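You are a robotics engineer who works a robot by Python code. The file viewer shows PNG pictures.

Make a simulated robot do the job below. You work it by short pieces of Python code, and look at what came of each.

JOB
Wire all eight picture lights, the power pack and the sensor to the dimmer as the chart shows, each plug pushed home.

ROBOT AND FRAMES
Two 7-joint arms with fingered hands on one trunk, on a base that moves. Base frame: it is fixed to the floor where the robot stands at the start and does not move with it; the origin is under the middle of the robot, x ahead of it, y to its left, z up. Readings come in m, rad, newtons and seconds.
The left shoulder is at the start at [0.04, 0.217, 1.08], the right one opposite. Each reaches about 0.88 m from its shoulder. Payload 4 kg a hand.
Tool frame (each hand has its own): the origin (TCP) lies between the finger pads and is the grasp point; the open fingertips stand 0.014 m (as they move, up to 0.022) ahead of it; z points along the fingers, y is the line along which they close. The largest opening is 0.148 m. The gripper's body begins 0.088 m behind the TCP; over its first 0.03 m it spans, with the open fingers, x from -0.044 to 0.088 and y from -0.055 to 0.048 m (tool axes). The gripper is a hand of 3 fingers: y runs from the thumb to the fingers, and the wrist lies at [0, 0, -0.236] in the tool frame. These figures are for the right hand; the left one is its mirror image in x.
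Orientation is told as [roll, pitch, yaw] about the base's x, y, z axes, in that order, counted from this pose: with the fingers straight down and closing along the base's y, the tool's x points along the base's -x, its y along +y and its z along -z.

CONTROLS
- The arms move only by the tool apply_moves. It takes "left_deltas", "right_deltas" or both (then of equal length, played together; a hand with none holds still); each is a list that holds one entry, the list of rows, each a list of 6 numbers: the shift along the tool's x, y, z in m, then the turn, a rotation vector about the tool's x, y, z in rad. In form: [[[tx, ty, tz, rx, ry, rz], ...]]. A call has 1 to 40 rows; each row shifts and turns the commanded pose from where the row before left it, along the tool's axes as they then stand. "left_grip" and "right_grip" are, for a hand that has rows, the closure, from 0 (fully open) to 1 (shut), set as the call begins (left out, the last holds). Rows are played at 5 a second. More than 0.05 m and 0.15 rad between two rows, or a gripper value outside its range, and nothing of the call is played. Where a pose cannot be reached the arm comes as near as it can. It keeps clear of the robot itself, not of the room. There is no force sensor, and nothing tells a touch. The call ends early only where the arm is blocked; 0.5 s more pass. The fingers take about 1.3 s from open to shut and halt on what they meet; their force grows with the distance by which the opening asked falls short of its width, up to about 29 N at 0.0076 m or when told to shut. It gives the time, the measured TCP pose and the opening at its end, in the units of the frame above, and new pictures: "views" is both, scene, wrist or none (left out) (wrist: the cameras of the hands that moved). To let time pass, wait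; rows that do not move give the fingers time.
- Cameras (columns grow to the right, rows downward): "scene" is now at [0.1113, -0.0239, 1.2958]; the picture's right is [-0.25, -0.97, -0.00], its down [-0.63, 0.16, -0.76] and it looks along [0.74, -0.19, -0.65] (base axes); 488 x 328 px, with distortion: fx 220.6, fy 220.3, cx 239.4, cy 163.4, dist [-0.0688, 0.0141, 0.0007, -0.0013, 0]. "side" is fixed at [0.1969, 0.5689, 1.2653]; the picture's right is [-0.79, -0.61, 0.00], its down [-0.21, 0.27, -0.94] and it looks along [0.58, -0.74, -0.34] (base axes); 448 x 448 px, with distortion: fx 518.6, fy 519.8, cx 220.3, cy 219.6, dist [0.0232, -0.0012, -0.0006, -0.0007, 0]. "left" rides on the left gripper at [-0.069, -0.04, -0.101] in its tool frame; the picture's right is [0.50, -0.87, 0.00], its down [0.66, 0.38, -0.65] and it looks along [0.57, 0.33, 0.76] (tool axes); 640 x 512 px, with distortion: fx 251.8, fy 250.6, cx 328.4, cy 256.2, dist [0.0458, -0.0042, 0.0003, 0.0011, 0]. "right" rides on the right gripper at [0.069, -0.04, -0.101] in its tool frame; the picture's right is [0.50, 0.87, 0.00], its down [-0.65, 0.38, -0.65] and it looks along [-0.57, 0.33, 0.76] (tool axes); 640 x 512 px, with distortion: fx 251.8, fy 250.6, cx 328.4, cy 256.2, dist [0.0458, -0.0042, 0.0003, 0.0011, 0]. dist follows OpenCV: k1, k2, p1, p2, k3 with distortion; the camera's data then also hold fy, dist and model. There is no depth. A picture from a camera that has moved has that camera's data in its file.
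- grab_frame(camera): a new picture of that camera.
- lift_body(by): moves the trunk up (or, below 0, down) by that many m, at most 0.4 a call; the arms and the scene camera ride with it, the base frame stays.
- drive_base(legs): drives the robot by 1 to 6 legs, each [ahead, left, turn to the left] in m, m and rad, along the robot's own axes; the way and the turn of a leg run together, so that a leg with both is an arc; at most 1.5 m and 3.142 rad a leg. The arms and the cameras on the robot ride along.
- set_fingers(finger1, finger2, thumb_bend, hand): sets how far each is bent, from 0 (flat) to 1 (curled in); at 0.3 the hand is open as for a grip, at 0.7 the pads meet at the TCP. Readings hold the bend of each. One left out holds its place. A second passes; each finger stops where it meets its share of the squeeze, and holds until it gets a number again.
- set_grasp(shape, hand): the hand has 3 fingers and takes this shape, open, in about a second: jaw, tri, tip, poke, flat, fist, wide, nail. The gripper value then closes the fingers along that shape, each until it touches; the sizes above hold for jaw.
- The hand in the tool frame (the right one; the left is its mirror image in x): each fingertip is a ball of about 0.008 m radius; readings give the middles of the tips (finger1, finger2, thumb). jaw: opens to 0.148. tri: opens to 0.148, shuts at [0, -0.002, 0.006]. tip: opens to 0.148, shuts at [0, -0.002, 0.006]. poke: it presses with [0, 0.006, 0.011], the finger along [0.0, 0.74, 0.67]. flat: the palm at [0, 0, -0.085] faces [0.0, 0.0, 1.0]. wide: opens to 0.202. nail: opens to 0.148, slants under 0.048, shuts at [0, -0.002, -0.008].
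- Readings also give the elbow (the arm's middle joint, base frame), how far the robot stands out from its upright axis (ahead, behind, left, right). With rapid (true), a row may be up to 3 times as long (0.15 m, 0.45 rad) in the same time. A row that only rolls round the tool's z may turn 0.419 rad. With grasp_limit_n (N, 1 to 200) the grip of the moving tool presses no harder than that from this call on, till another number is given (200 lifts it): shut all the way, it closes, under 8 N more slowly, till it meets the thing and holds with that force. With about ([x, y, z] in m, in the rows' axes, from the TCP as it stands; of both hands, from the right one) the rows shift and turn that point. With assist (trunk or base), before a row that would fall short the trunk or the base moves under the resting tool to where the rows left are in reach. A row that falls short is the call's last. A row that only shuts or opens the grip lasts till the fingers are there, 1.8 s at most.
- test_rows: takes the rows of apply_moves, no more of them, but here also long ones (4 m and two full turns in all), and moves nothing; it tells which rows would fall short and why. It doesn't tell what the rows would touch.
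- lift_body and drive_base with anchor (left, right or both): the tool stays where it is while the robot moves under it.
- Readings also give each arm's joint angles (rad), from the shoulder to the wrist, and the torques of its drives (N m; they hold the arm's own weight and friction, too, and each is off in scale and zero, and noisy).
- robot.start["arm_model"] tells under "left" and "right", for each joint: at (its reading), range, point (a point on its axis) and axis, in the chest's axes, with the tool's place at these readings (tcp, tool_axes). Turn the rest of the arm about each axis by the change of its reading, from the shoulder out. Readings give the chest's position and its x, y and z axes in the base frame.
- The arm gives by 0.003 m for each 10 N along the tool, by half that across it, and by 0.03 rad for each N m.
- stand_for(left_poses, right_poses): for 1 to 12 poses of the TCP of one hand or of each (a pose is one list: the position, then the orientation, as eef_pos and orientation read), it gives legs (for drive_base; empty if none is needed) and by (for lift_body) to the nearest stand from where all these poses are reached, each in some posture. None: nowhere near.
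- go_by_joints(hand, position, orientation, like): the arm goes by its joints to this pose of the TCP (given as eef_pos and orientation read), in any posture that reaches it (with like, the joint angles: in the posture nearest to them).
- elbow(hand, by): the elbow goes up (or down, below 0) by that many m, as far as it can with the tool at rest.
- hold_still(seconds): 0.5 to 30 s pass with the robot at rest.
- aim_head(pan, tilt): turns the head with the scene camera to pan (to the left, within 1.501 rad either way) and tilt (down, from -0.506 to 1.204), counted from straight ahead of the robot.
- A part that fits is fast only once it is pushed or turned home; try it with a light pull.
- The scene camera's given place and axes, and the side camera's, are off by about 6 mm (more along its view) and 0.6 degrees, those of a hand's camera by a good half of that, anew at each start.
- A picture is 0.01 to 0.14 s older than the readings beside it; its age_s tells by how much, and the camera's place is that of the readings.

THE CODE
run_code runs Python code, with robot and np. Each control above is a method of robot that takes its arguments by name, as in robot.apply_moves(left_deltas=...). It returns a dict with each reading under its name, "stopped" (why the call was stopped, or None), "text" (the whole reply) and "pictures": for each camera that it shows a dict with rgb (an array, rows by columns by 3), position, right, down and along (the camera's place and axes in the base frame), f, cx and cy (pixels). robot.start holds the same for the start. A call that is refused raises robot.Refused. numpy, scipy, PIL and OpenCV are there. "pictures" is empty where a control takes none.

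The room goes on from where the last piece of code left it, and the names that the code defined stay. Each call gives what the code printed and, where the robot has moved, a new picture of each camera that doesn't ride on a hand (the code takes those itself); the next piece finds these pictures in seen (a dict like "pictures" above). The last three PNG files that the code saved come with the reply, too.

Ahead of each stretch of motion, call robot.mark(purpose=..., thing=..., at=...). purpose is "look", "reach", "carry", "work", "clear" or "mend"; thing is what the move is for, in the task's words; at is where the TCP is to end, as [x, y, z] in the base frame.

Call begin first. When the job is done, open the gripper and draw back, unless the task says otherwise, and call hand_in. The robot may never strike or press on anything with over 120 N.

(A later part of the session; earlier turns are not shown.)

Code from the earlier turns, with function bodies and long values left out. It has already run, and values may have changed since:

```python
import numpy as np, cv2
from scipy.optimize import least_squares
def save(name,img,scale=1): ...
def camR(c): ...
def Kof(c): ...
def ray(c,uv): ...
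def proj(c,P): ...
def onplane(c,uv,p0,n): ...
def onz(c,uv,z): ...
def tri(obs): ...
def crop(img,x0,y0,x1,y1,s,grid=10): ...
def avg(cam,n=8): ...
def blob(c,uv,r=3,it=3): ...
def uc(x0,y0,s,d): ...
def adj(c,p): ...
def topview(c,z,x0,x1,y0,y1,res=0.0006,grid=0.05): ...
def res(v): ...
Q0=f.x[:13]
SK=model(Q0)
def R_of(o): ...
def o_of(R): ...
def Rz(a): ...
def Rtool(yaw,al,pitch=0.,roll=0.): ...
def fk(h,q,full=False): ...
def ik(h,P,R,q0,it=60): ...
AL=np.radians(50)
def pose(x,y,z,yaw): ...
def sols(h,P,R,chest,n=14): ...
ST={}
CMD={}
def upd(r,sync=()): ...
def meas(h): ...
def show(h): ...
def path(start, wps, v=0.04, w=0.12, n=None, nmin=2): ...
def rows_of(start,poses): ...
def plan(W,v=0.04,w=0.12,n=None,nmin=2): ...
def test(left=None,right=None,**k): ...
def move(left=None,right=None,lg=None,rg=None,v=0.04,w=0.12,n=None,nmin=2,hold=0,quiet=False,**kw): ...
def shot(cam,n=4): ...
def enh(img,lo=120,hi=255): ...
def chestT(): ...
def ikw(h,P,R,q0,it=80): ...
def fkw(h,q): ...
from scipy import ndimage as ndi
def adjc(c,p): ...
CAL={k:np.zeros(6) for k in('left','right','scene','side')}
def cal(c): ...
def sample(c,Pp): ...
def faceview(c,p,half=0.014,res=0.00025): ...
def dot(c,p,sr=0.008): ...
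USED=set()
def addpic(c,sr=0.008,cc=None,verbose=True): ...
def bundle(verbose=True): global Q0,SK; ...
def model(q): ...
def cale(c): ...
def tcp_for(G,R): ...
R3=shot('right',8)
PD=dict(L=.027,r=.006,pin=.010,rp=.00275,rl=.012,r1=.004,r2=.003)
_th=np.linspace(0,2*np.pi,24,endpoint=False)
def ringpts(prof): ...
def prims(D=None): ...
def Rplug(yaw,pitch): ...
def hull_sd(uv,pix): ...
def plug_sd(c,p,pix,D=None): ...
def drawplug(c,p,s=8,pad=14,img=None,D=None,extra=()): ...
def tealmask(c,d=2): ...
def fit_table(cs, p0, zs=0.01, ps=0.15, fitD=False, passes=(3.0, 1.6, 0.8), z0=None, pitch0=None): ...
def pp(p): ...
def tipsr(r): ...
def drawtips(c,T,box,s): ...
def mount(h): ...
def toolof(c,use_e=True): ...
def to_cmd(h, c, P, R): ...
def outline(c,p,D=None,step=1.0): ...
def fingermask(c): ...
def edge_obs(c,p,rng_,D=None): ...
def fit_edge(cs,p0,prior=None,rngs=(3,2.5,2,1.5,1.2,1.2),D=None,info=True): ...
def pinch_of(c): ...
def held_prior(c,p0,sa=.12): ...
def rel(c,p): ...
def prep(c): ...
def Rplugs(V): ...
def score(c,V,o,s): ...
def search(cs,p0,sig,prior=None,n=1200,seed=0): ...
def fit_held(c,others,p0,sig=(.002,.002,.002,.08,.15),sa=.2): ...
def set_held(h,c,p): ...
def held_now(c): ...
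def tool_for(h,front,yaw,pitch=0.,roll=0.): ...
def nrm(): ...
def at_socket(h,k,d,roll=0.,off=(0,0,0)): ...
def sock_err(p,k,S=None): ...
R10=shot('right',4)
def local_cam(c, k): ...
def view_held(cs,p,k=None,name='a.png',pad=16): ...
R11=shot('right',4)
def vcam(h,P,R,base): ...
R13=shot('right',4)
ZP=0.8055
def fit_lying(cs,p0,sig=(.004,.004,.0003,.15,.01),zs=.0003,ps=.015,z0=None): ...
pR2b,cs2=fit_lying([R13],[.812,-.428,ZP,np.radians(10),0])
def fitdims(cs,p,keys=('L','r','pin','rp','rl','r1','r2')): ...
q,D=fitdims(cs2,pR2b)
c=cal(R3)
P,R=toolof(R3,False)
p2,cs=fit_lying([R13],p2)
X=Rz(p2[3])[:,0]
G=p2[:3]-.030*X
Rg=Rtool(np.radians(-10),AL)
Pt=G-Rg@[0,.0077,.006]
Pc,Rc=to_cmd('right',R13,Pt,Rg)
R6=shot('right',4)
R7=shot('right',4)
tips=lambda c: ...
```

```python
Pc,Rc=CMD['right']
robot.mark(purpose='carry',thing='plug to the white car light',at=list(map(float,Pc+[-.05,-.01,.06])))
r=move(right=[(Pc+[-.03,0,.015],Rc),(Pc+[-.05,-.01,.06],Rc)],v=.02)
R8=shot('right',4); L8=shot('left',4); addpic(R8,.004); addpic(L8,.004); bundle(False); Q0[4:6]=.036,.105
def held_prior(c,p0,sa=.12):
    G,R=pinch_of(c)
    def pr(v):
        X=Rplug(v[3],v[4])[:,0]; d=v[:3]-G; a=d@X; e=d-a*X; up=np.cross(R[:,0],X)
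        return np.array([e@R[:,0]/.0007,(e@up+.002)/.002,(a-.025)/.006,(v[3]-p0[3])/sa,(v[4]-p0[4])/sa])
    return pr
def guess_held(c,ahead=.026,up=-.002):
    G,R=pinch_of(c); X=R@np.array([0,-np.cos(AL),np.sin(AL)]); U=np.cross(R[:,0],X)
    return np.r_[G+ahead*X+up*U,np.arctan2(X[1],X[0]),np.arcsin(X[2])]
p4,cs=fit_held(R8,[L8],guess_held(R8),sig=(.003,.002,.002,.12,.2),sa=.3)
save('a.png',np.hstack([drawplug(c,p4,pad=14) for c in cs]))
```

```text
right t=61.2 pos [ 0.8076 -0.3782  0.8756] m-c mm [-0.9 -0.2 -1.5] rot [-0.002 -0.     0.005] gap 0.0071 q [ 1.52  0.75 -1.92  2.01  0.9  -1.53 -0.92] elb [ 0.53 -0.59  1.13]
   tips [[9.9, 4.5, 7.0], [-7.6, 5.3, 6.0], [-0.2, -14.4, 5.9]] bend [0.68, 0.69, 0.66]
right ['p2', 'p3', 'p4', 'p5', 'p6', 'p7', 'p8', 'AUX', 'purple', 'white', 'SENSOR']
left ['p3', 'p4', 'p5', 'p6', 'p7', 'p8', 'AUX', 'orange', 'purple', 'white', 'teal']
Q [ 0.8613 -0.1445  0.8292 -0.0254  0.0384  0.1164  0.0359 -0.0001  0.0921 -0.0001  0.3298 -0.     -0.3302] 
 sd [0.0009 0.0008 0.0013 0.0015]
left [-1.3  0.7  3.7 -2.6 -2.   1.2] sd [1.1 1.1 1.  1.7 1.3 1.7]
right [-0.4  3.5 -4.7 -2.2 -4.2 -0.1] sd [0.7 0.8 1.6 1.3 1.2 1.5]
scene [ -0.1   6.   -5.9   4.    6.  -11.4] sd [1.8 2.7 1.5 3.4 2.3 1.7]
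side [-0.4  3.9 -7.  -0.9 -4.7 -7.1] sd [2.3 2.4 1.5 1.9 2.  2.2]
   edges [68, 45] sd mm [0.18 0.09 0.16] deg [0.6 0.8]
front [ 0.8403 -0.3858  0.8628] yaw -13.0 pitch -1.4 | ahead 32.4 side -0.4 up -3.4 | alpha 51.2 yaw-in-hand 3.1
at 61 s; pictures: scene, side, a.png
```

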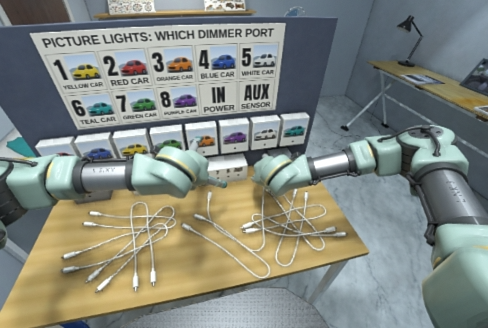

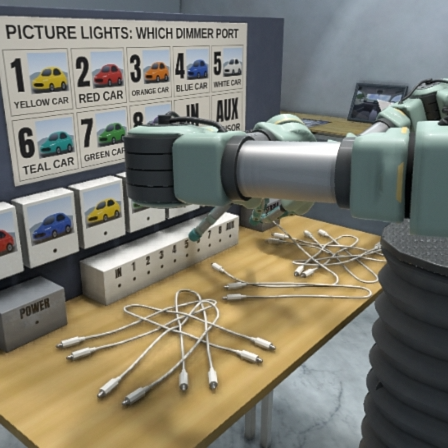

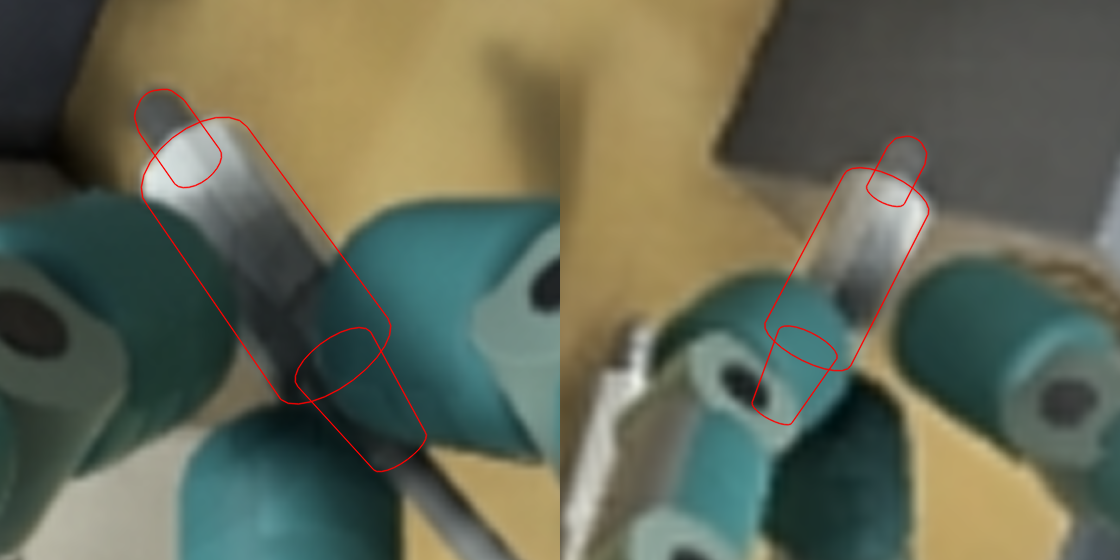

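```python
set_held('right',R8,p4)
A=to_cmd('right',R8,*at_socket('right','white',.035)); B=to_cmd('right',R8,*at_socket('right','white',.014))
robot.mark(purpose='carry',thing='plug to the white car light',at=list(map(float,B[0])))
r=move(right=[A,B],v=.018)
lib16=r'''
def regist(c,sr=.004):
    # own pose correction of one picture from the sockets it shows
    cc=cal(c); o={}
    for k in SK:
        if k in USED: continue
        u=dot(cc,SK[k],sr)
        if u is not None: o[k]=u
    c['obs']=o
    if not o: c['e']=np.zeros(6); print('  ',c['cam'],'no dots'); return c
    Pp=np.array([SK[k] for k in o]); U=np.array(list(o.values()))
    f=least_squares(lambda e:np.r_[((proj(adjc(c,CAL[c['cam']]+e),Pp)-U)/.12).ravel(),e[:3]/.0007,e[3:]/.002],np.zeros(6),x_scale=1e-3,loss='soft_l1',f_scale=2)
    c['e']=f.x; print('  ',c['cam'],list(o),'max px %.2f'%(np.abs(f.fun[:-6]).max()*.12),'e',np.round(f.x*1e3,1)); return c
def other(h): return 'left' if h=='right' else 'right'
def check(h,k,sig=(.0015,.0015,.0015,.05,.08),stereo=True,name='a.png',pad=14,p0=None,update=True):
    c=regist(shot(h,4)); os_=[regist(shot(other(h),4))] if stereo else []
    pe=held_now(c); print(' expected',end=''); sock_err(pe,k)
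    p,cs=fit_held(c,os_,pe if p0 is None else p0,sig=sig); print(' seen    ',end=''); sock_err(p,k)
    save(name,np.hstack([drawplug(x,p,pad=pad,extra=[SK[k]]) for x in cs]))
    if update: set_held(h,c,p)
    return c,p,os_
'''
open('lib.py','a').write(lib16); exec(lib16)
c,p,os_=check('right','white')
q,_=fit_held(c,[],p); sock_err(q,'white')
```

```text
right t=63.2 pos [ 0.844  -0.4077  0.9345] m-c mm [ 0.6 -1.2 -0.3] rot [ 0.002 -0.001 -0.004] gap 0.0068 q [ 1.68  0.89 -1.93  1.93  0.9  -1.13 -1.38] elb [ 0.49 -0.63  1.16]
   tips [[9.9, 4.5, 7.0], [-7.6, 5.3, 6.0], [-0.2, -14.4, 5.9]] bend [0.68, 0.69, 0.66]
   right ['purple', 'white', 'SENSOR'] max px 0.24 e [ 0.5  1.4  0.1 -0.  -2.9 -0.4]
   left ['p3', 'p4', 'p5', 'p6', 'p7', 'p8', 'AUX', 'orange', 'purple', 'white'] max px 0.11 e [ 0.7  0.5  1.7 -0.7  2.  -0.4]
 expected   front vs white: depth -12.8 side -0.9 up 0.8 | tip side -0.9 up 0.9 | yaw -0.3 pitch 0.2
   edges [61, 46] sd mm [0.24 0.11 0.17] deg [0.6 0.9]
front [ 0.88   -0.4098  0.9235] yaw -3.0 pitch 1.0 | ahead 34.7 side 0.1 up -2.4 | alpha 50.5 yaw-in-hand 4.3
 seen       front vs white: depth -10.5 side -2.2 up 2.2 | tip side -2.4 up 2.4 | yaw -1.5 pitch 1.0
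   edges [75] sd mm [0.78 0.5  0.83] deg [1.  1.3]
front [ 0.8736 -0.4131  0.9293] yaw -10.4 pitch 12.4 | ahead 28.9 side 0.1 up -2.3 | alpha 38.8 yaw-in-hand 11.3
   front vs white: depth -16.8 side -5.6 up 8.0 | tip side -7.0 up 10.1 | yaw -8.9 pitch 12.4
at 63 s; pictures: scene, side, a.png
```

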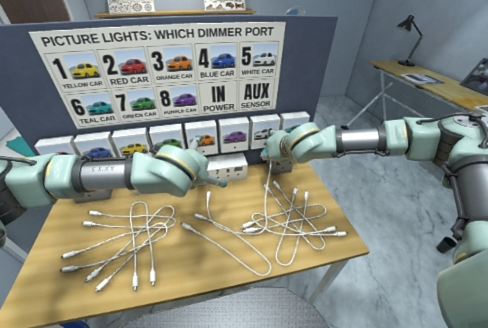

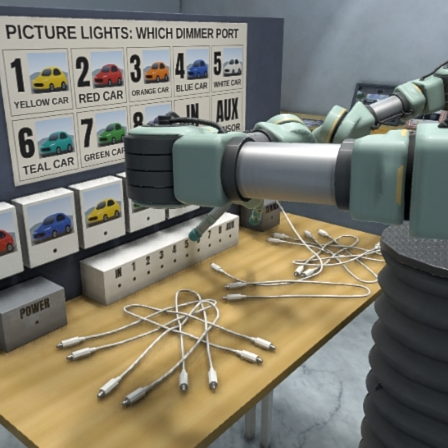

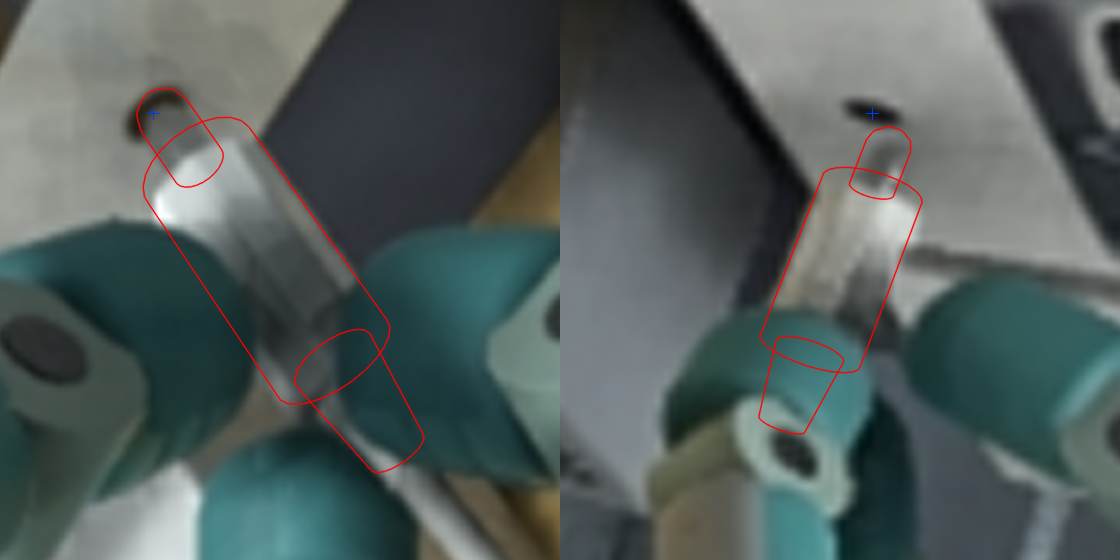

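```python
lib17=r'''
def hole_uv(c,S,r=.0036):
    B=Rz(Q0[3]); return proj(c,S+r*(np.cos(_th)[:,None]*B[:,1]+np.sin(_th)[:,None]*B[:,2]))
def dot_masked(c,S,p):
    U=hole_uv(c,S); u0=proj(c,S); g=c['rgb'].astype(float).mean(2); x0,y0=(U.min(0)-6).astype(int); x1,y1=(U.max(0)+7).astype(int)
    yy,xx=np.mgrid[y0:y1,x0:x1]; pix=np.c_[xx.ravel(),yy.ravel()].astype(float); v=g[y0:y1,x0:x1].ravel()
    ok=(np.min(plug_sd(c,p,pix),0)>1.2)&~fingermask(c)[y0:y1,x0:x1].ravel()&(hull_sd(U,pix)<4.5); pix=pix[ok]; v=v[ok]
    def res(d):
        cov=1/(1+np.exp(hull_sd(U+d,pix)/.5)); A=np.c_[np.ones(len(v)),pix-u0,cov]; return A@np.linalg.lstsq(A,v,rcond=None)[0]-v
    G=[np.array([a,b]) for a in np.arange(-4,4.1,1) for b in np.arange(-4,4.1,1)]; d=min(G,key=lambda d:(res(d)**2).sum())
    f=least_squares(res,d,jac=lambda d:np.array([(res(d+e*.05)-res(d-e*.05))/.1 for e in np.eye(2)]).T,loss='soft_l1',f_scale=6)
    return u0+f.x
def regist(c,sr=.004,k0=None,p=None):
    cc=cal(c); o={}
    for k in SK:
        if k in USED: continue
        if p is not None and (SK[k]-cc['position'])@cc['along']>.02 and np.min(plug_sd(cc,p,hole_uv(cc,SK[k],.006)))<1:
            if k==k0 and np.mean(np.min(plug_sd(cc,p,hole_uv(cc,SK[k])),0)>1.2)>.35: o[k]=dot_masked(cc,SK[k],p)
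            continue
        u=dot(cc,SK[k],sr)
        if u is not None: o[k]=u
    c['obs']=o
    if not o: c['e']=np.zeros(6); print('  ',c['cam'],'no dots'); return c
    Pp=np.array([SK[k] for k in o]); U=np.array(list(o.values()))
    f=least_squares(lambda e:np.r_[((proj(adjc(c,CAL[c['cam']]+e),Pp)-U)/.12).ravel(),e[:3]/.0008,e[3:]/.002],np.zeros(6),x_scale=1e-3,loss='soft_l1',f_scale=2)
    c['e']=f.x; print('  ',c['cam'],','.join(o),'max px %.2f'%(np.abs(f.fun[:-6]).max()*.12),'e',np.round(f.x*1e3,1)); return c
def masked_cam(c,k):
    cc=cale(c); cc.pop('gx',None); prep(cc)
    if k is not None and (SK[k]-cc['position'])@cc['along']>.02:
        m=np.zeros(cc['fm'].shape,np.uint8); cv2.fillConvexPoly(m,np.round(hole_uv(cc,SK[k],.004)).astype(np.int32),1)
        cc['fm']=cc['fm']|ndi.binary_dilation(m>0); cc['vis']=ndi.gaussian_filter((~cc['fm']).astype(np.float32),.6)
    return cc
def track_prior(c,pe,sp=.001,sa=.06):
    G,R=pinch_of(c); Xe=Rplug(pe[3],pe[4])[:,0]; a=(pe[:3]-G)@Xe
    def pr(v):
        X=Rplug(v[3],v[4])[:,0]; return np.r_[((v[:3]-a*X)-(pe[:3]-a*Xe))/sp,(v[3:]-pe[3:])/sa]
    return pr
def fit_track(c,os_,pe,k=None,sig=(.001,.001,.001,.04,.06),sp=.001,sa=.06):
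    pr=track_prior(c,pe,sp,sa); cs=[masked_cam(x,k) for x in [c]+list(os_)]
    q=search(cs,pe,sig,pr,n=800); q=fit_edge(cs,q,pr,rngs=(1.5,1.2,1.2)); print('  ',rel(c,q)); return q,cs
def check(h,k,stereo=True,name='a.png',pad=14,update=True,pics=None,**kw):
    c=pics[0] if pics else shot(h,4); os_=(pics[1:] if pics else [shot(other(h),4)]) if stereo else []
    c.pop('e',None); pe=held_now(c)
    for x in [c]+list(os_): regist(x,k0=k,p=pe)
    pe=held_now(c); print(' expected',end=''); sock_err(pe,k)
    p,cs=fit_track(c,os_,pe,k,**kw); print(' seen    ',end=''); sock_err(p,k)
    save(name,np.hstack([drawplug(x,p,pad=pad,extra=[SK[k]]) for x in cs]))
    if update: set_held(h,c,p)
    return c,p,os_
'''
open('lib.py','a').write(lib17); exec(lib17)
set_held('right',R8,p4)
c,p,os_=check('right','white',pics=[c]+os_)
```

```text
right purple,white,SENSOR max px 0.04 e [-0.1  0.9 -0.1 -2.  -0.9  0.8]
   left p3,p4,p5,p6,p7,p8,AUX,orange,purple,white max px 0.10 e [ 0.8  0.5  1.8 -0.6  1.5 -0.6]
 expected   front vs white: depth -12.6 side -0.9 up 1.1 | tip side -1.0 up 1.1 | yaw -0.3 pitch 0.1
   edges [52, 48] sd mm [0.21 0.13 0.17] deg [0.8 1. ]
   ahead 32.2 side -0.1 up -3.3 | alpha 48.9 yaw-in-hand 4.4
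 seen       front vs white: depth -12.7 side -2.0 up 2.4 | tip side -2.2 up 2.8 | yaw -1.6 pitch 2.3
at 63 s; pictures: a.png
```

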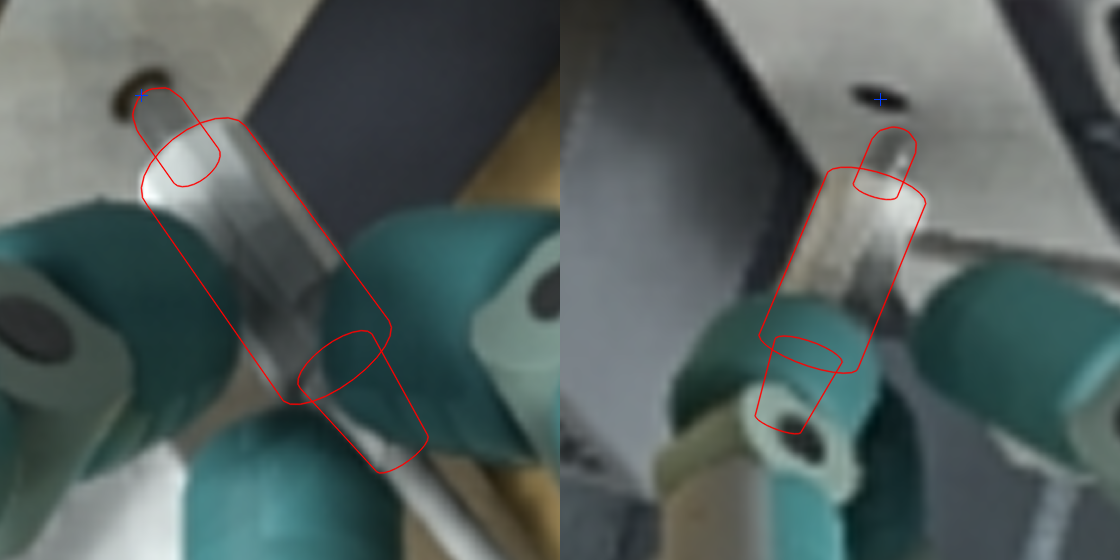

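```python
robot.mark(purpose='work',thing='plug into the white car light',at=list(map(float,at_socket('right','white',0)[0])))
B=to_cmd('right',c,*at_socket('right','white',.011))
r=move(right=[B],n=2)
c,p,os_=check('right','white')
```

```text
right t=64.0 pos [ 0.8461 -0.4071  0.9334] m-c mm [ 0.6 -1.6 -0.4] rot [ 0.003 -0.006  0.004] gap 0.0068 q [ 1.7   0.88 -1.94  1.9   0.96 -1.08 -1.47] elb [ 0.5  -0.62  1.17]
   tips [[9.9, 4.5, 7.0], [-7.6, 5.3, 6.0], [-0.2, -14.4, 5.9]] bend [0.68, 0.69, 0.66]
   right purple,white,SENSOR max px 0.01 e [-0.5 -0.5  0.1  0.6 -0.9  0.9]
   left p3,p4,p5,p6,p7,p8,AUX,orange,purple,white,SENSOR max px 0.13 e [ 0.8  0.5  1.7 -0.7  2.  -0.4]
 expected   front vs white: depth -11.0 side 0.4 up 0.4 | tip side 0.5 up 0.4 | yaw 0.3 pitch 0.2
   edges [53, 40] sd mm [0.22 0.14 0.18] deg [0.8 1. ]
   ahead 32.0 side -0.1 up -3.3 | alpha 48.1 yaw-in-hand 4.9
 seen       front vs white: depth -11.1 side 0.2 up 0.8 | tip side 0.2 up 1.0 | yaw -0.1 pitch 1.0
at 64 s; pictures: scene, side, a.png
```

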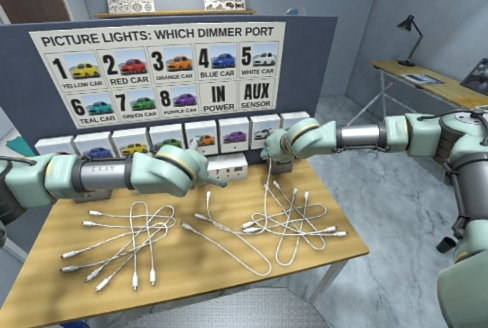

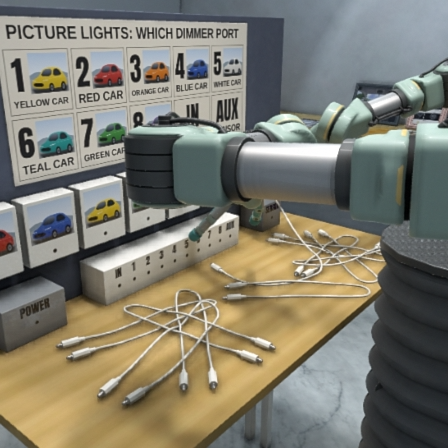

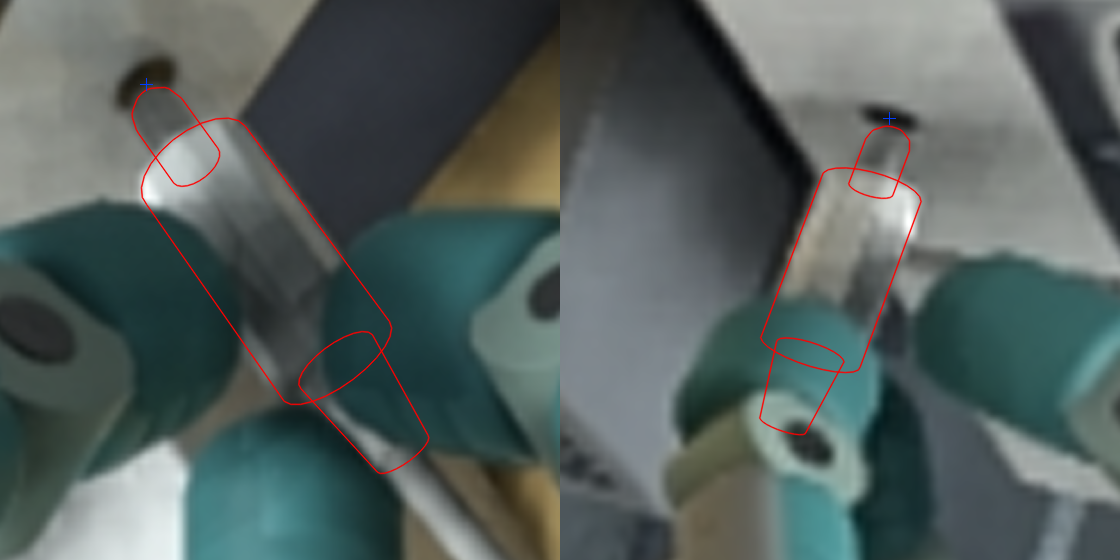

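```python
_outline=outline
def outline(c,p,D=None,step=1.0):
    o=_outline(c,p,D,step)
    if c.get('clip') is not None:
        W=p[:3]+o[:,:3]@Rplug(p[3],p[4]).T; o=o[(W-c['clip'])@nrm()<-.0005]
    return o
_masked_cam=masked_cam
def masked_cam(c,k):
    cc=_masked_cam(c,k); cc['clip']=None if k is None else SK[k]; return cc
Pc,Rc=CMD['right']
r=move(right=[(Pc+[0,0,-.001]+.001*nrm(),Rc),(Pc+[0,0,-.001]+.0057*nrm(),Rc)],n=4)
c,p,os_=check('right','white',update=False)
```

```text
right t=65.2 pos [ 0.8513 -0.4067  0.9325] m-c mm [ 0.1 -1.1 -0.3] rot [ 0.006 -0.005  0.005] gap 0.0063 q [ 1.7   0.87 -1.94  1.88  0.96 -1.06 -1.49] elb [ 0.5  -0.62  1.17]
   tips [[7.9, 5.4, 6.0], [-5.5, 2.8, 6.3], [-0.2, -14.4, 5.9]] bend [0.69, 0.7, 0.66]
   right purple,SENSOR max px 0.01 e [-0.4  0.3  0.3 -0.6 -0.6 -0.3]
   left p3,p4,p5,p6,p7,p8,AUX,orange,purple,SENSOR max px 0.11 e [ 0.8  0.5  1.8 -0.8  1.6 -0.4]
 expected   front vs white: depth -5.7 side -0.2 up -0.5 | tip side -0.2 up -0.3 | yaw 0.0 pitch 1.0
   edges [4, 9] sd mm [1.   0.79 0.77] deg [2.1 2.2]
   ahead 31.8 side -0.5 up -4.4 | alpha 48.2 yaw-in-hand 3.5
 seen       front vs white: depth -5.8 side 0.8 up -0.8 | tip side 1.1 up -0.6 | yaw 1.4 pitch 0.9
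at 65 s; pictures: scene, side, a.png
```

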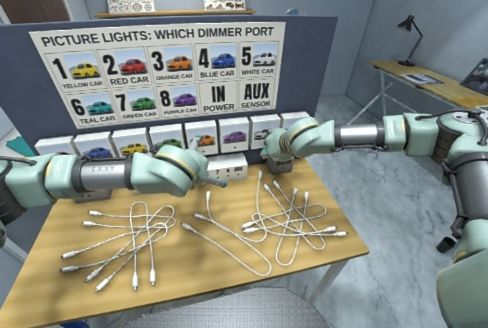

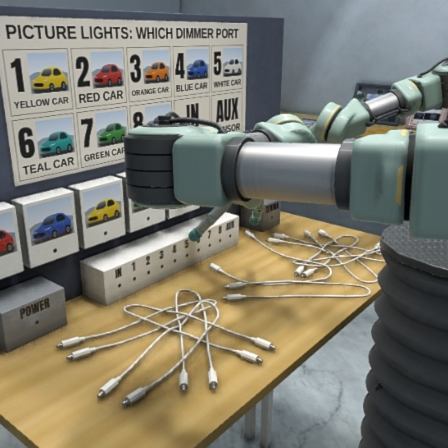

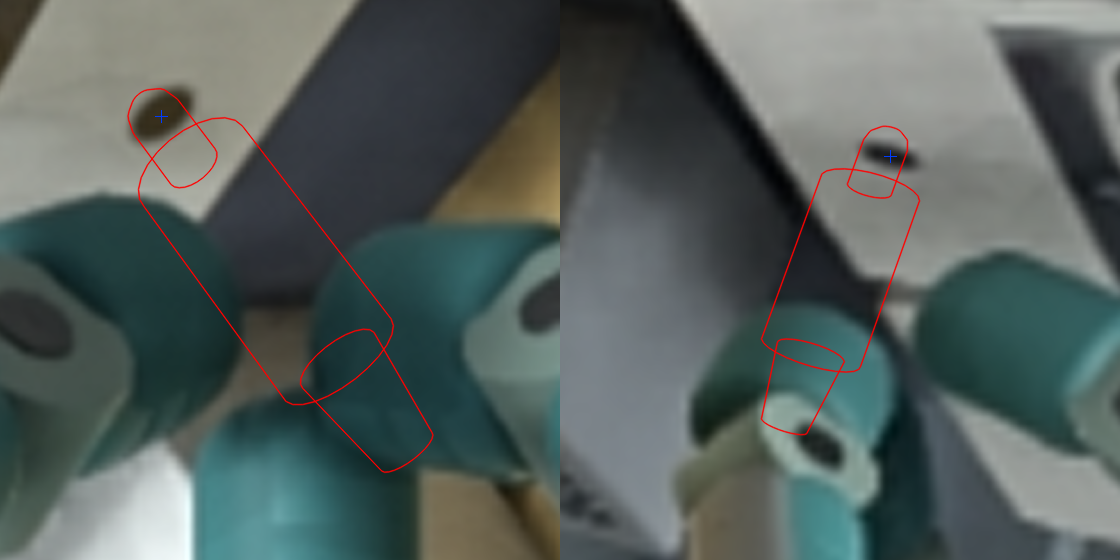

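```python
L14=os_[0]; R14=c
pC1a,cs=fit_lying([L14],[.815,-.198,ZP,np.radians(-20),0],sig=(.008,.008,.0003,.2,.01))
for P,yw in(([.81,-.375,.875],-10),([.80,-.36,.87],-10),([.81,-.35,.86],-20),([.82,-.35,.87],-10)):
    v=vcam('right',P,Rtool(np.radians(yw),AL),R3)
    print(P,yw,v['position'],[np.round(proj(v,SK['p5']-d*nrm())).tolist() for d in(0,.025,.04)],np.round(proj(v,[.875,-.38,.805])))
S14=shot('scene',4)
save('a.png',np.hstack([drawplug(cs[0],pC1a,pad=25),cv2.resize(topview(cal(S14),.8052,.60,.92,-.47,-.15,.0005,.04),(560,560))]))
save('b.png',R8['rgb'][150:420,200:470],2)
```

```text
edges [84] sd mm [0.23 0.2  0.35] deg [0.5 0.8]
front [ 0.8198 -0.1938  0.8054] yaw -12.8 pitch -0.2
[0.81, -0.375, 0.875] -10 [ 0.743  -0.4337  0.9748] [[256.0, 357.0], [267.0, 375.0], [274.0, 387.0]] [338. 182.]
[0.8, -0.36, 0.87] -10 [ 0.733  -0.4187  0.9698] [[251.0, 344.0], [262.0, 362.0], [269.0, 374.0]] [334. 159.]
[0.81, -0.35, 0.86] -20 [ 0.7338 -0.3962  0.9598] [[264.0, 379.0], [278.0, 398.0], [287.0, 411.0]] [330. 162.]
[0.82, -0.35, 0.87] -10 [ 0.753  -0.4087  0.9698] [[262.0, 353.0], [275.0, 372.0], [282.0, 385.0]] [357. 157.]
at 65 s; pictures: a.png, b.png
```

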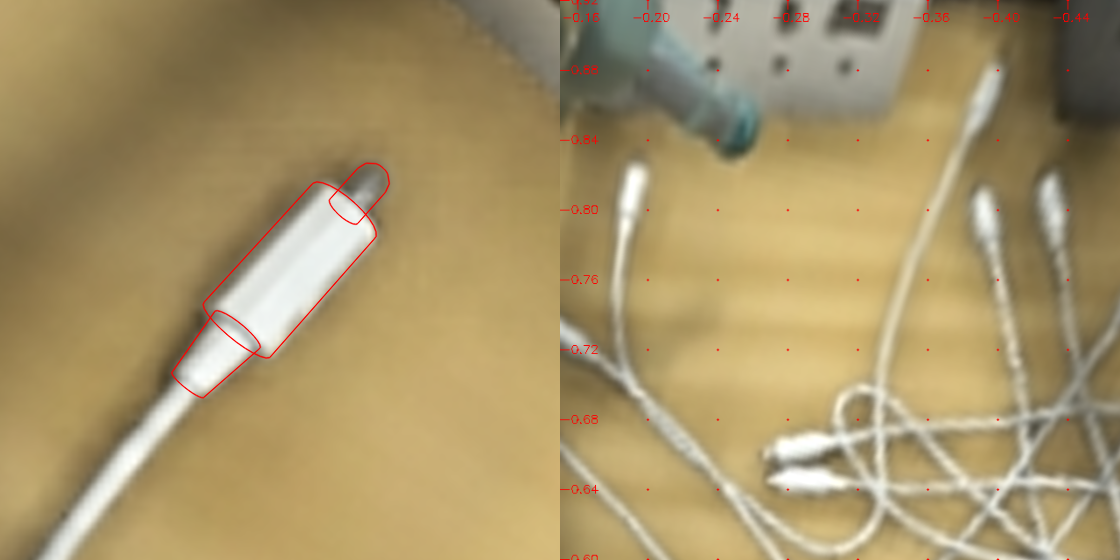

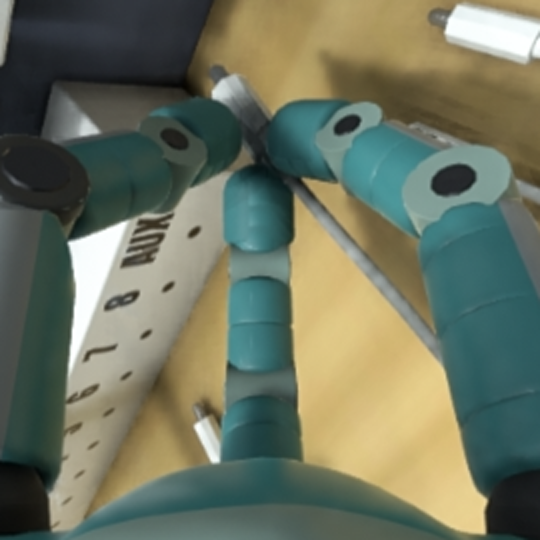

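```python
lib18=r'''
def tipsw(c): P,R=toolof(c); return P+c['tips']@R.T
def grasp_pose(p,back=.0195,dz=0.,al=None,yaw=None,zt=None):
    X=Rz(p[3])[:,0]; G=p[:3]-back*X; G[2]=(ZP if zt is None else zt)+dz; R=Rtool(p[3] if yaw is None else yaw,AL if al is None else al)
    return G-R@[0,.0074,.006],R
def hover_pose(p,up=.02,bk=.018,**k):
    P,R=grasp_pose(p,**k); return P+[0,0,up]-bk*Rz(p[3])[:,0],R
def f2pos(c,ref=None):
    # picture place of the finger opposite the camera (its tip's top and middle), sub-pixel
    a=c['rgb'].astype(float); t=np.clip((a[...,1]-a[...,0])/(a[...,1]+8),0,.2)/.2
    return t
'''
open('lib.py','a').write(lib18); exec(lib18)
Hl=hover_pose(pC1a); Hr=(np.array([.82,-.355,.878]),Rtool(np.radians(-10),AL))
test(left=[(Hl[0]+[-.01,0,.03],Hl[1]),Hl],right=[(CMD['right'][0]-.025*nrm(),CMD['right'][1]),Hr])
robot.mark(purpose='reach',thing='plug of the middle cable for port 5',at=list(map(float,Hl[0])))
r=move(left=[(Hl[0]+[-.01,0,.04],Hl[1]),Hl],right=[(CMD['right'][0]-.025*nrm(),CMD['right'][1]),Hr],lg=.80,rg=.80,v=.018)
L15=regist(shot('left',4)); R15=regist(shot('right',4))
pC1a,cs=fit_lying([L15,R15],pC1a,sig=(.002,.002,.001,.05,.01),zs=.002)
pC1b,cs2=fit_lying([R15],[.875,-.395,ZP,np.radians(-22),0],sig=(.006,.006,.0003,.15,.01))
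save('a.png',np.hstack([drawplug(x,pC1a,pad=25) for x in cs]+[drawplug(cs2[0],pC1b,pad=25)]))
```

```text
5 rows: every row is in reach
left fingertips at the last pose, as now bent (base frame): [[0.778, -0.111, 0.799], [0.747, -0.25, 0.799], [0.84, -0.198, 0.893]]
right fingertips at the last pose, as now bent (base frame): [[0.82, -0.364, 0.87], [0.824, -0.351, 0.871], [0.834, -0.359, 0.885]]
left t=68.3 pos [ 0.7834 -0.1847  0.8342] m-c mm [ 0.   0.8 -0.8] rot [ 0.008 -0.004 -0.003] gap 0.0286 q [ 1.3   0.23 -1.76  1.81  0.83 -1.59 -1.07] elb [0.59 0.13 1.05]
   tips [[-18.6, 10.2, 5.6], [18.7, 10.4, 5.7], [-0.1, -22.9, 6.0]] bend [0.62, 0.63, 0.62]
right t=68.3 pos [ 0.8202 -0.3563  0.8782] m-c mm [ 0.2 -1.3  0.2] rot [ 0.004 -0.     0.002] gap 0.0299 q [ 1.54  0.68 -1.92  1.96  0.93 -1.54 -0.9 ] elb [ 0.54 -0.57  1.13]
   tips [[18.9, 11.1, 5.9], [-19.6, 12.0, 5.8], [0.1, -23.6, 5.7]] bend [0.62, 0.62, 0.62]
   left p5,p6,p7,white max px 0.06 e [ 0.1  0.1  0.4  0.   0.7 -0.2]
   right p1,p2,p3,p4,p5,p6,p7,p8,AUX,white max px 0.18 e [ 0.  -0.2 -0.5  0.2  0.  -0.2]
   edges [121, 24] sd mm [0.16 0.16 0.22] deg [0.4 0.7]
front [ 0.8198 -0.1938  0.8055] yaw -12.7 pitch 0.4
   edges [107] sd mm [0.26 0.09 0.32] deg [0.4 0.7]
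front [ 0.8758 -0.3989  0.8055] yaw -26.1 pitch -0.1
at 68 s; pictures: scene, side, a.png
```

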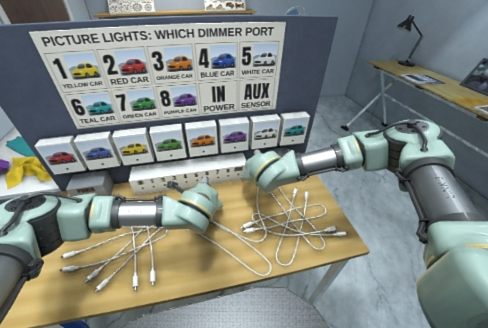

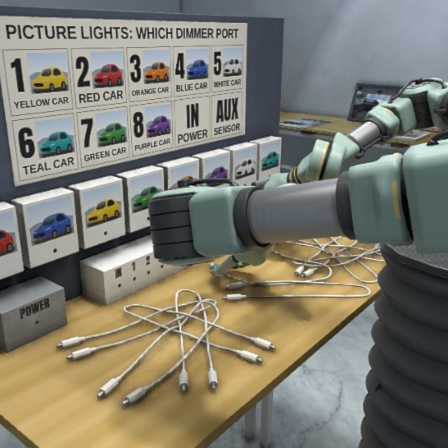

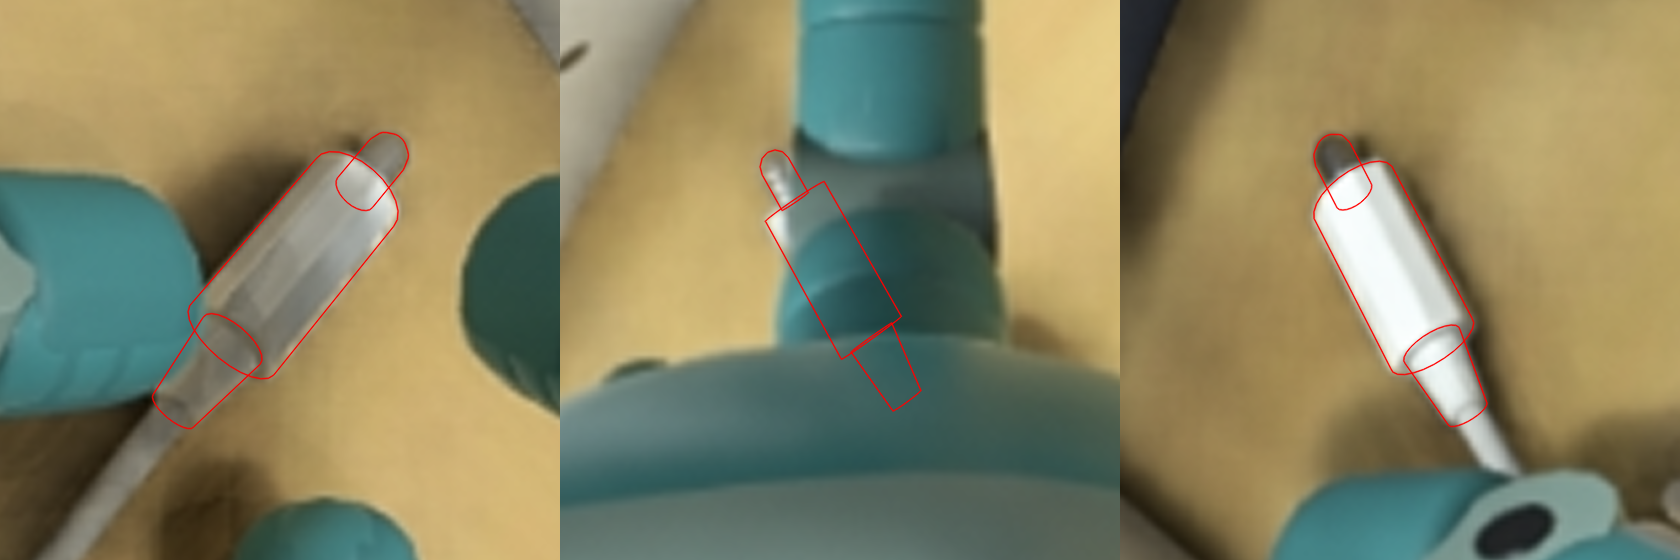

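```python
lib19=r'''
def far_u(c,rows=None):
    # middle column of the finger opposite the camera, on its distal cap and middle link
    a=c['rgb'].astype(float); t=np.clip(((a[...,1]+a[...,2])/2-a[...,0])/(a[...,1]+8),-.1,.2); out=[]
    for v0,v1 in rows or ((272,278),(305,325)):
        p=t[v0:v1,295:365].mean(0); g=np.gradient(ndi.gaussian_filter1d(p,.7))
        def pk(g):
            j=int(np.argmax(g[1:-1]))+1; return j+.5*(g[j-1]-g[j+1])/(g[j-1]-2*g[j]+g[j+1]-1e-9)
        out.append(round(295+(pk(g[:35])+35+pk(-g[35:]))/2,1))
    return out
def tang(h):
    T=np.array(ST[h+'_fingertips'])[:2]; return np.round(1e3*(.5*np.abs(T[:,0])-.866*T[:,1]),1)
'''
open('lib.py','a').write(lib19); exec(lib19)
print('free',far_u(L15),far_u(R15),'right earlier',far_u(R10),far_u(R11),far_u(R8))
Pc,Rc=to_cmd('left',L15,*grasp_pose(pC1a,dz=-.001))
robot.mark(purpose='reach',thing='plug of the middle cable for port 5',at=list(map(float,Pc)))
r=move(left=[(Pc+[-.002,0,.014],Rc),(Pc,Rc)],v=.008,lg=.905,grasp_limit_n=200)
L16=regist(shot('left',4)); print(far_u(L16),tang('left'),tipsw(L16))
q,cs=fit_lying([L16],pC1a,sig=(.001,.001,.0003,.05,.01)); print(rel(L16,q))
save('a.png',drawplug(cs[0],q,pad=25,extra=tipsw(L16)))
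```

```text
free [np.float64(330.0), np.float64(330.0)] [np.float64(330.0), np.float64(330.1)] right earlier [np.float64(328.0), np.float64(328.1)] [np.float64(328.4), np.float64(328.7)] [np.float64(329.0), np.float64(328.7)]
left t=70.0 pos [ 0.8005 -0.1879  0.8175] m-c mm [-0.3  0.9  0.4] rot [ 0.003 -0.001  0.005] gap 0.0142 q [ 1.28  0.22 -1.76  1.71  0.78 -1.5  -1.12] elb [0.59 0.12 1.04]
   tips [[-12.5, 6.2, 5.7], [13.6, 6.8, 6.2], [0.1, -14.7, 5.7]] bend [0.67, 0.66, 0.66]
   left p5,p6,p7 max px 0.03 e [ 0.6  0.5  0.6 -0.3  0.9 -0.4]
[np.float64(333.0), np.float64(332.7)] [0.9 0.9] [[ 0.8044 -0.1766  0.807 ]
 [ 0.7988 -0.2021  0.8064]
 [ 0.8149 -0.1917  0.8231]]
   edges [92] sd mm [0.19 0.23 0.28] deg [0.5 0.7]
front [ 0.8205 -0.1914  0.8056] yaw -9.7 pitch 0.4
ahead 18.9 side -1.2 up -1.3 | alpha 49.4 yaw-in-hand -2.6
at 70 s; pictures: scene, side, a.png
```

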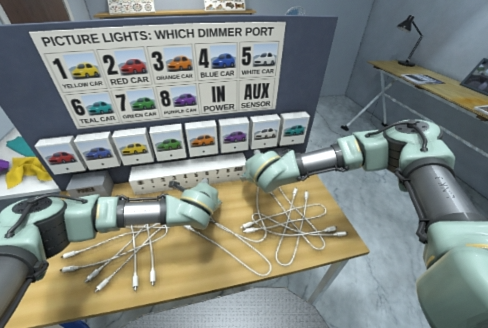

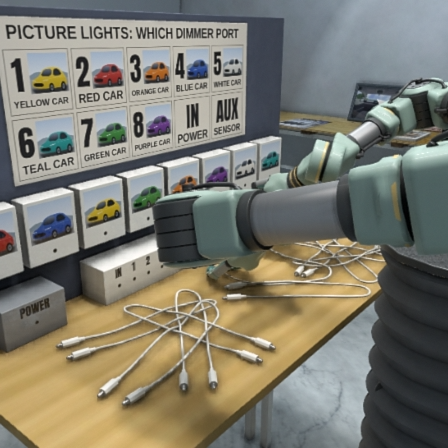

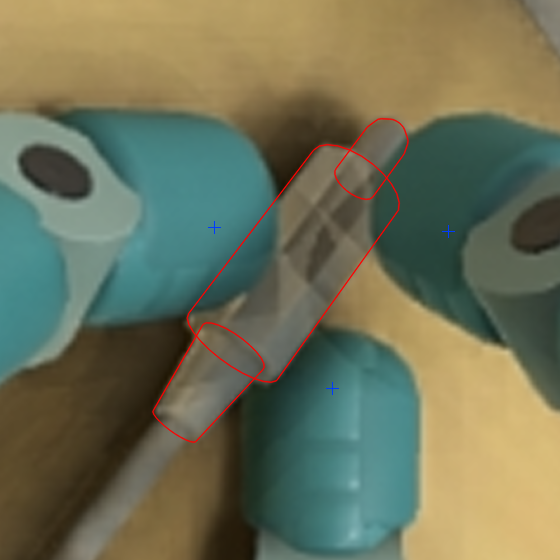

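```python
r=upd(robot.set_fingers(finger1=.72,finger2=.72,hand='left')); show('left')
L17=regist(shot('left',4)); print(far_u(L17),tang('left'),tipsw(L17))
q17,cs17=fit_held(L17,[],q); 
Pc,Rc=CMD['left']
robot.mark(purpose='carry',thing='plug to port 5',at=list(map(float,Pc+[0,0,.02])))
r=move(left=[(Pc+[0,0.003,.02],Rc)],n=3)
L18=regist(shot('left',4)); R18=regist(shot('right',4)); print(far_u(L18),tang('left'))
set_held('left',L17,q17)
q,cs=fit_track(L18,[R18],held_now(L18),sig=(.002,.002,.002,.06,.1),sp=.002,sa=.1)
save('a.png',np.hstack([drawplug(cs17[0],q17,pad=14)]+[drawplug(x,q,pad=14) for x in cs]))
```

```text
left t=71.0 pos [ 0.8011 -0.1879  0.8159] m-c mm [ 0.3  0.9 -1.2] rot [ 0.005 -0.001  0.003] gap 0.0062 q [ 1.28  0.22 -1.77  1.71  0.78 -1.49 -1.13] elb [0.59 0.12 1.04]
   tips [[-8.9, 3.0, 6.2], [11.8, 3.6, 8.4], [0.1, -14.7, 5.7]] bend [0.68, 0.67, 0.66]
   left p5,p6,p7 max px 0.07 e [ 0.3  0.3  0.3 -0.   1.7 -1.3]
[np.float64(335.5), np.float64(334.9)] [1.9 2.8] [[ 0.8059 -0.1805  0.808 ]
 [ 0.8027 -0.201   0.8062]
 [ 0.8148 -0.1916  0.8219]]
   edges [73] sd mm [0.43 0.5  0.62] deg [0.9 1.4]
front [ 0.824  -0.1932  0.8044] yaw -10.1 pitch 2.6 | ahead 19.7 side -1.0 up -3.6 | alpha 47.1 yaw-in-hand -2.5
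left t=72.2 pos [ 0.7994 -0.1845  0.8368] m-c mm [-1.4  1.3 -0.3] rot [0.006 0.001 0.003] gap 0.007 q [ 1.32  0.23 -1.75  1.75  0.83 -1.53 -1.12] elb [0.59 0.13 1.05]
   tips [[-9.8, 3.9, 6.7], [11.7, 4.9, 8.4], [0.1, -14.7, 5.7]] bend [0.68, 0.66, 0.66]
   left p4,p5,p6,p7,purple,white,teal max px 0.10 e [ 0.1 -0.3  0.8 -0.3  0.1  0.2]
   right p1,p2,p3,p4,p5,p6,p7,p8,AUX,white max px 0.13 e [-0.  -0.2 -0.6  0.3  0.1 -0.2]
[np.float64(333.8), np.float64(333.6)] [1.5 1.6]
   edges [79, 53] sd mm [0.11 0.1  0.11] deg [0.5 0.8]
   ahead 19.1 side -1.0 up -3.3 | alpha 48.4 yaw-in-hand -3.8
at 72 s; pictures: scene, side, a.png
```

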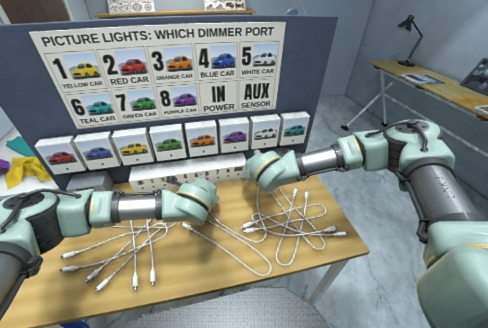

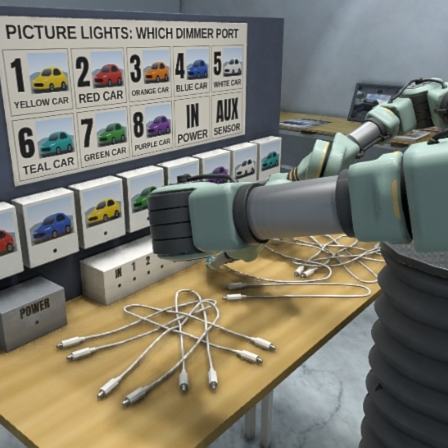

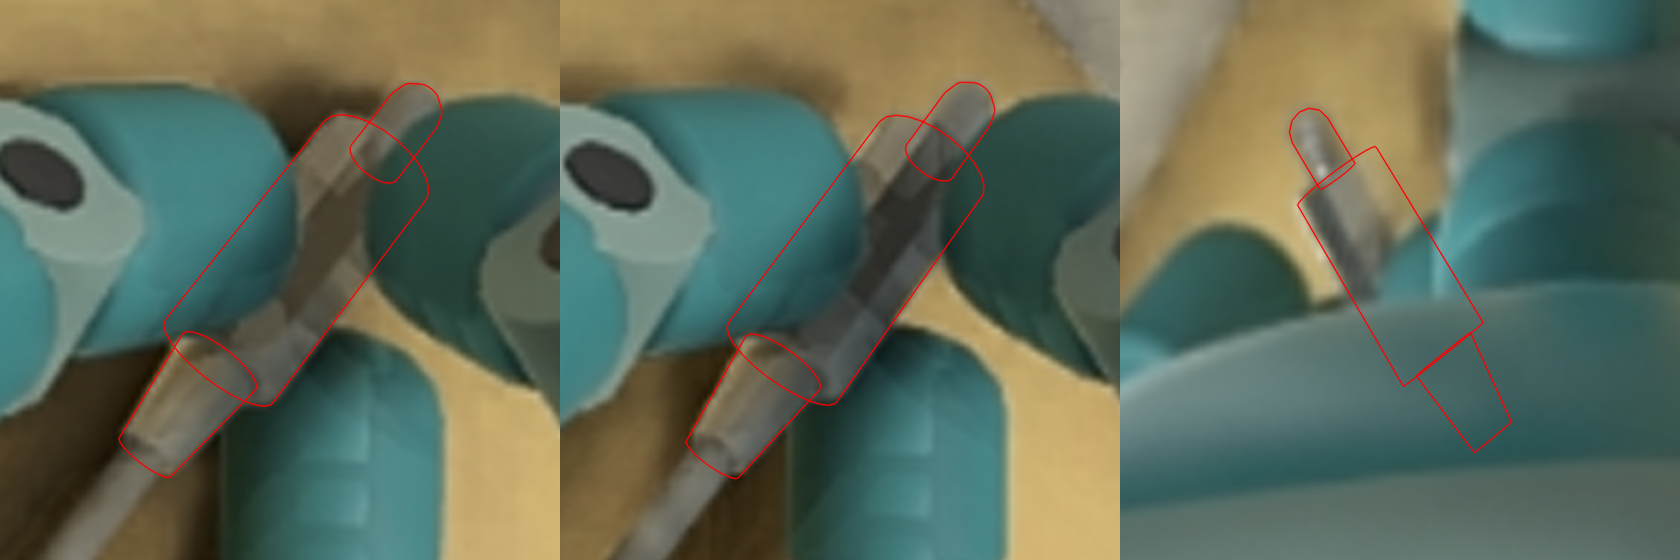

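```python
set_held('left',L18,q)
B=to_cmd('left',L18,*at_socket('left','p5',.0135))
robot.mark(purpose='carry',thing='plug to port 5',at=list(map(float,B[0])))
r=move(left=[(B[0]-.008*nrm(),B[1]),B],v=.012)
c,p,os_=check('left','p5'); print(far_u(c))
```

```text
left t=73.6 pos [ 0.8267 -0.1613  0.8421] m-c mm [ 1.   0.8 -1.3] rot [ 0.005 -0.001  0.003] gap 0.007 q [ 1.33  0.22 -1.72  1.66  0.92 -1.58 -1.09] elb [0.59 0.12 1.06]
   tips [[-9.8, 3.9, 6.7], [11.7, 4.9, 8.4], [0.1, -14.7, 5.7]] bend [0.68, 0.66, 0.66]
   left p3,p4,p5,p8,AUX,orange,purple,white,teal max px 0.10 e [-0.5  0.5  0.8 -1.1  0.2 -0.5]
   right p5,p6,p7,p8,AUX,white max px 0.18 e [-0.1 -0.  -0.6  1.1  0.5  0.1]
 expected   front vs p5: depth -11.6 side -0.2 up -0.6 | tip side -0.2 up -0.6 | yaw 0.1 pitch 0.0
   edges [63, 35] sd mm [0.25 0.13 0.16] deg [0.9 1.3]
   ahead 19.3 side -1.2 up -3.1 | alpha 49.0 yaw-in-hand -3.6
 seen       front vs p5: depth -11.5 side -0.1 up -0.7 | tip side -0.1 up -0.8 | yaw -0.1 pitch -0.6
[np.float64(334.0), np.float64(333.6)]
at 74 s; pictures: scene, side, a.png
```

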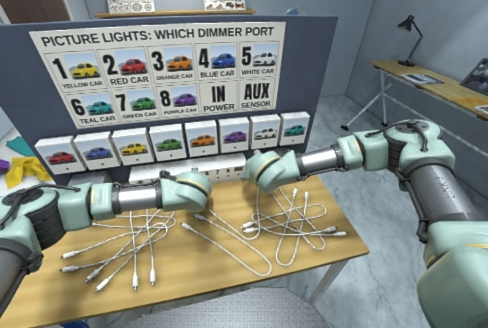

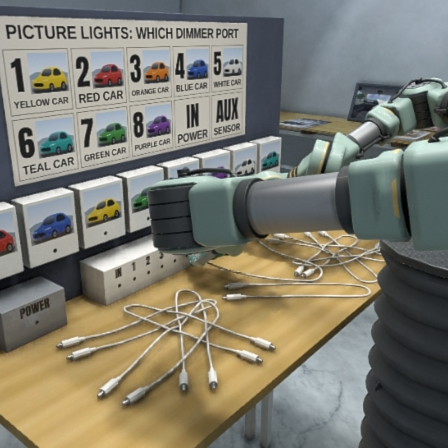

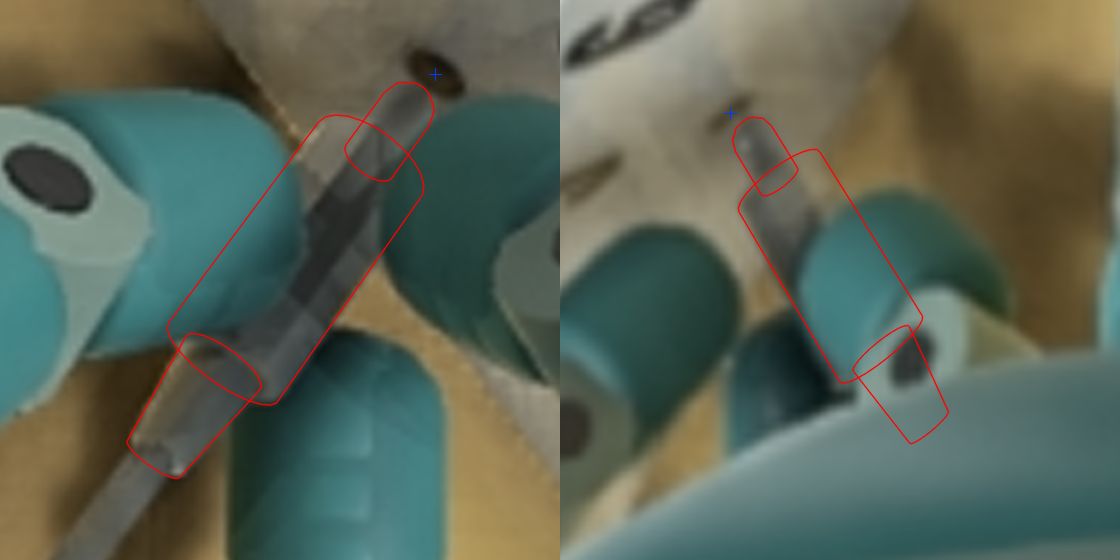

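```python
robot.mark(purpose='work',thing='plug into port 5',at=list(map(float,at_socket('left','p5',0)[0])))
Pc,Rc=CMD['left']; c0=c
r=move(left=[(Pc+[0,0,.0007]+.001*nrm(),Rc),(Pc+[0,0,.0007]+.004*nrm(),Rc)],n=3)
c,p,os_=check('left','p5',update=False); print(far_u(c))
```

```text
left t=74.4 pos [ 0.8312 -0.1611  0.8427] m-c mm [ 1.5  1.1 -1.4] rot [ 0.006 -0.001  0.004] gap 0.0073 q [ 1.34  0.22 -1.72  1.65  0.92 -1.57 -1.1 ] elb [0.59 0.12 1.06]
   tips [[-10.1, 5.5, 6.7], [11.7, 4.9, 8.4], [0.1, -14.7, 5.7]] bend [0.68, 0.66, 0.66]
   left p3,p4,p5,p7,p8,AUX,orange,purple,white,teal max px 0.49 e [ 1.3  0.1  1.3  0.9 -0.6 -1.2]
   right p5,p6,p7,p8,AUX,white max px 0.73 e [-0.  -0.3 -0.6 -0.3  0.3 -1. ]
 expected   front vs p5: depth -8.4 side -0.7 up 0.2 | tip side -0.7 up 0.1 | yaw -0.2 pitch -0.6
   edges [58, 21] sd mm [0.23 0.14 0.17] deg [0.9 1.4]
   ahead 19.6 side -1.1 up -2.6 | alpha 49.1 yaw-in-hand -5.0
 seen       front vs p5: depth -8.7 side -0.1 up 0.1 | tip side 0.2 up -0.0 | yaw 1.3 pitch -0.7
[np.float64(334.0), np.float64(333.5)]
at 74 s; pictures: scene, side, a.png
```

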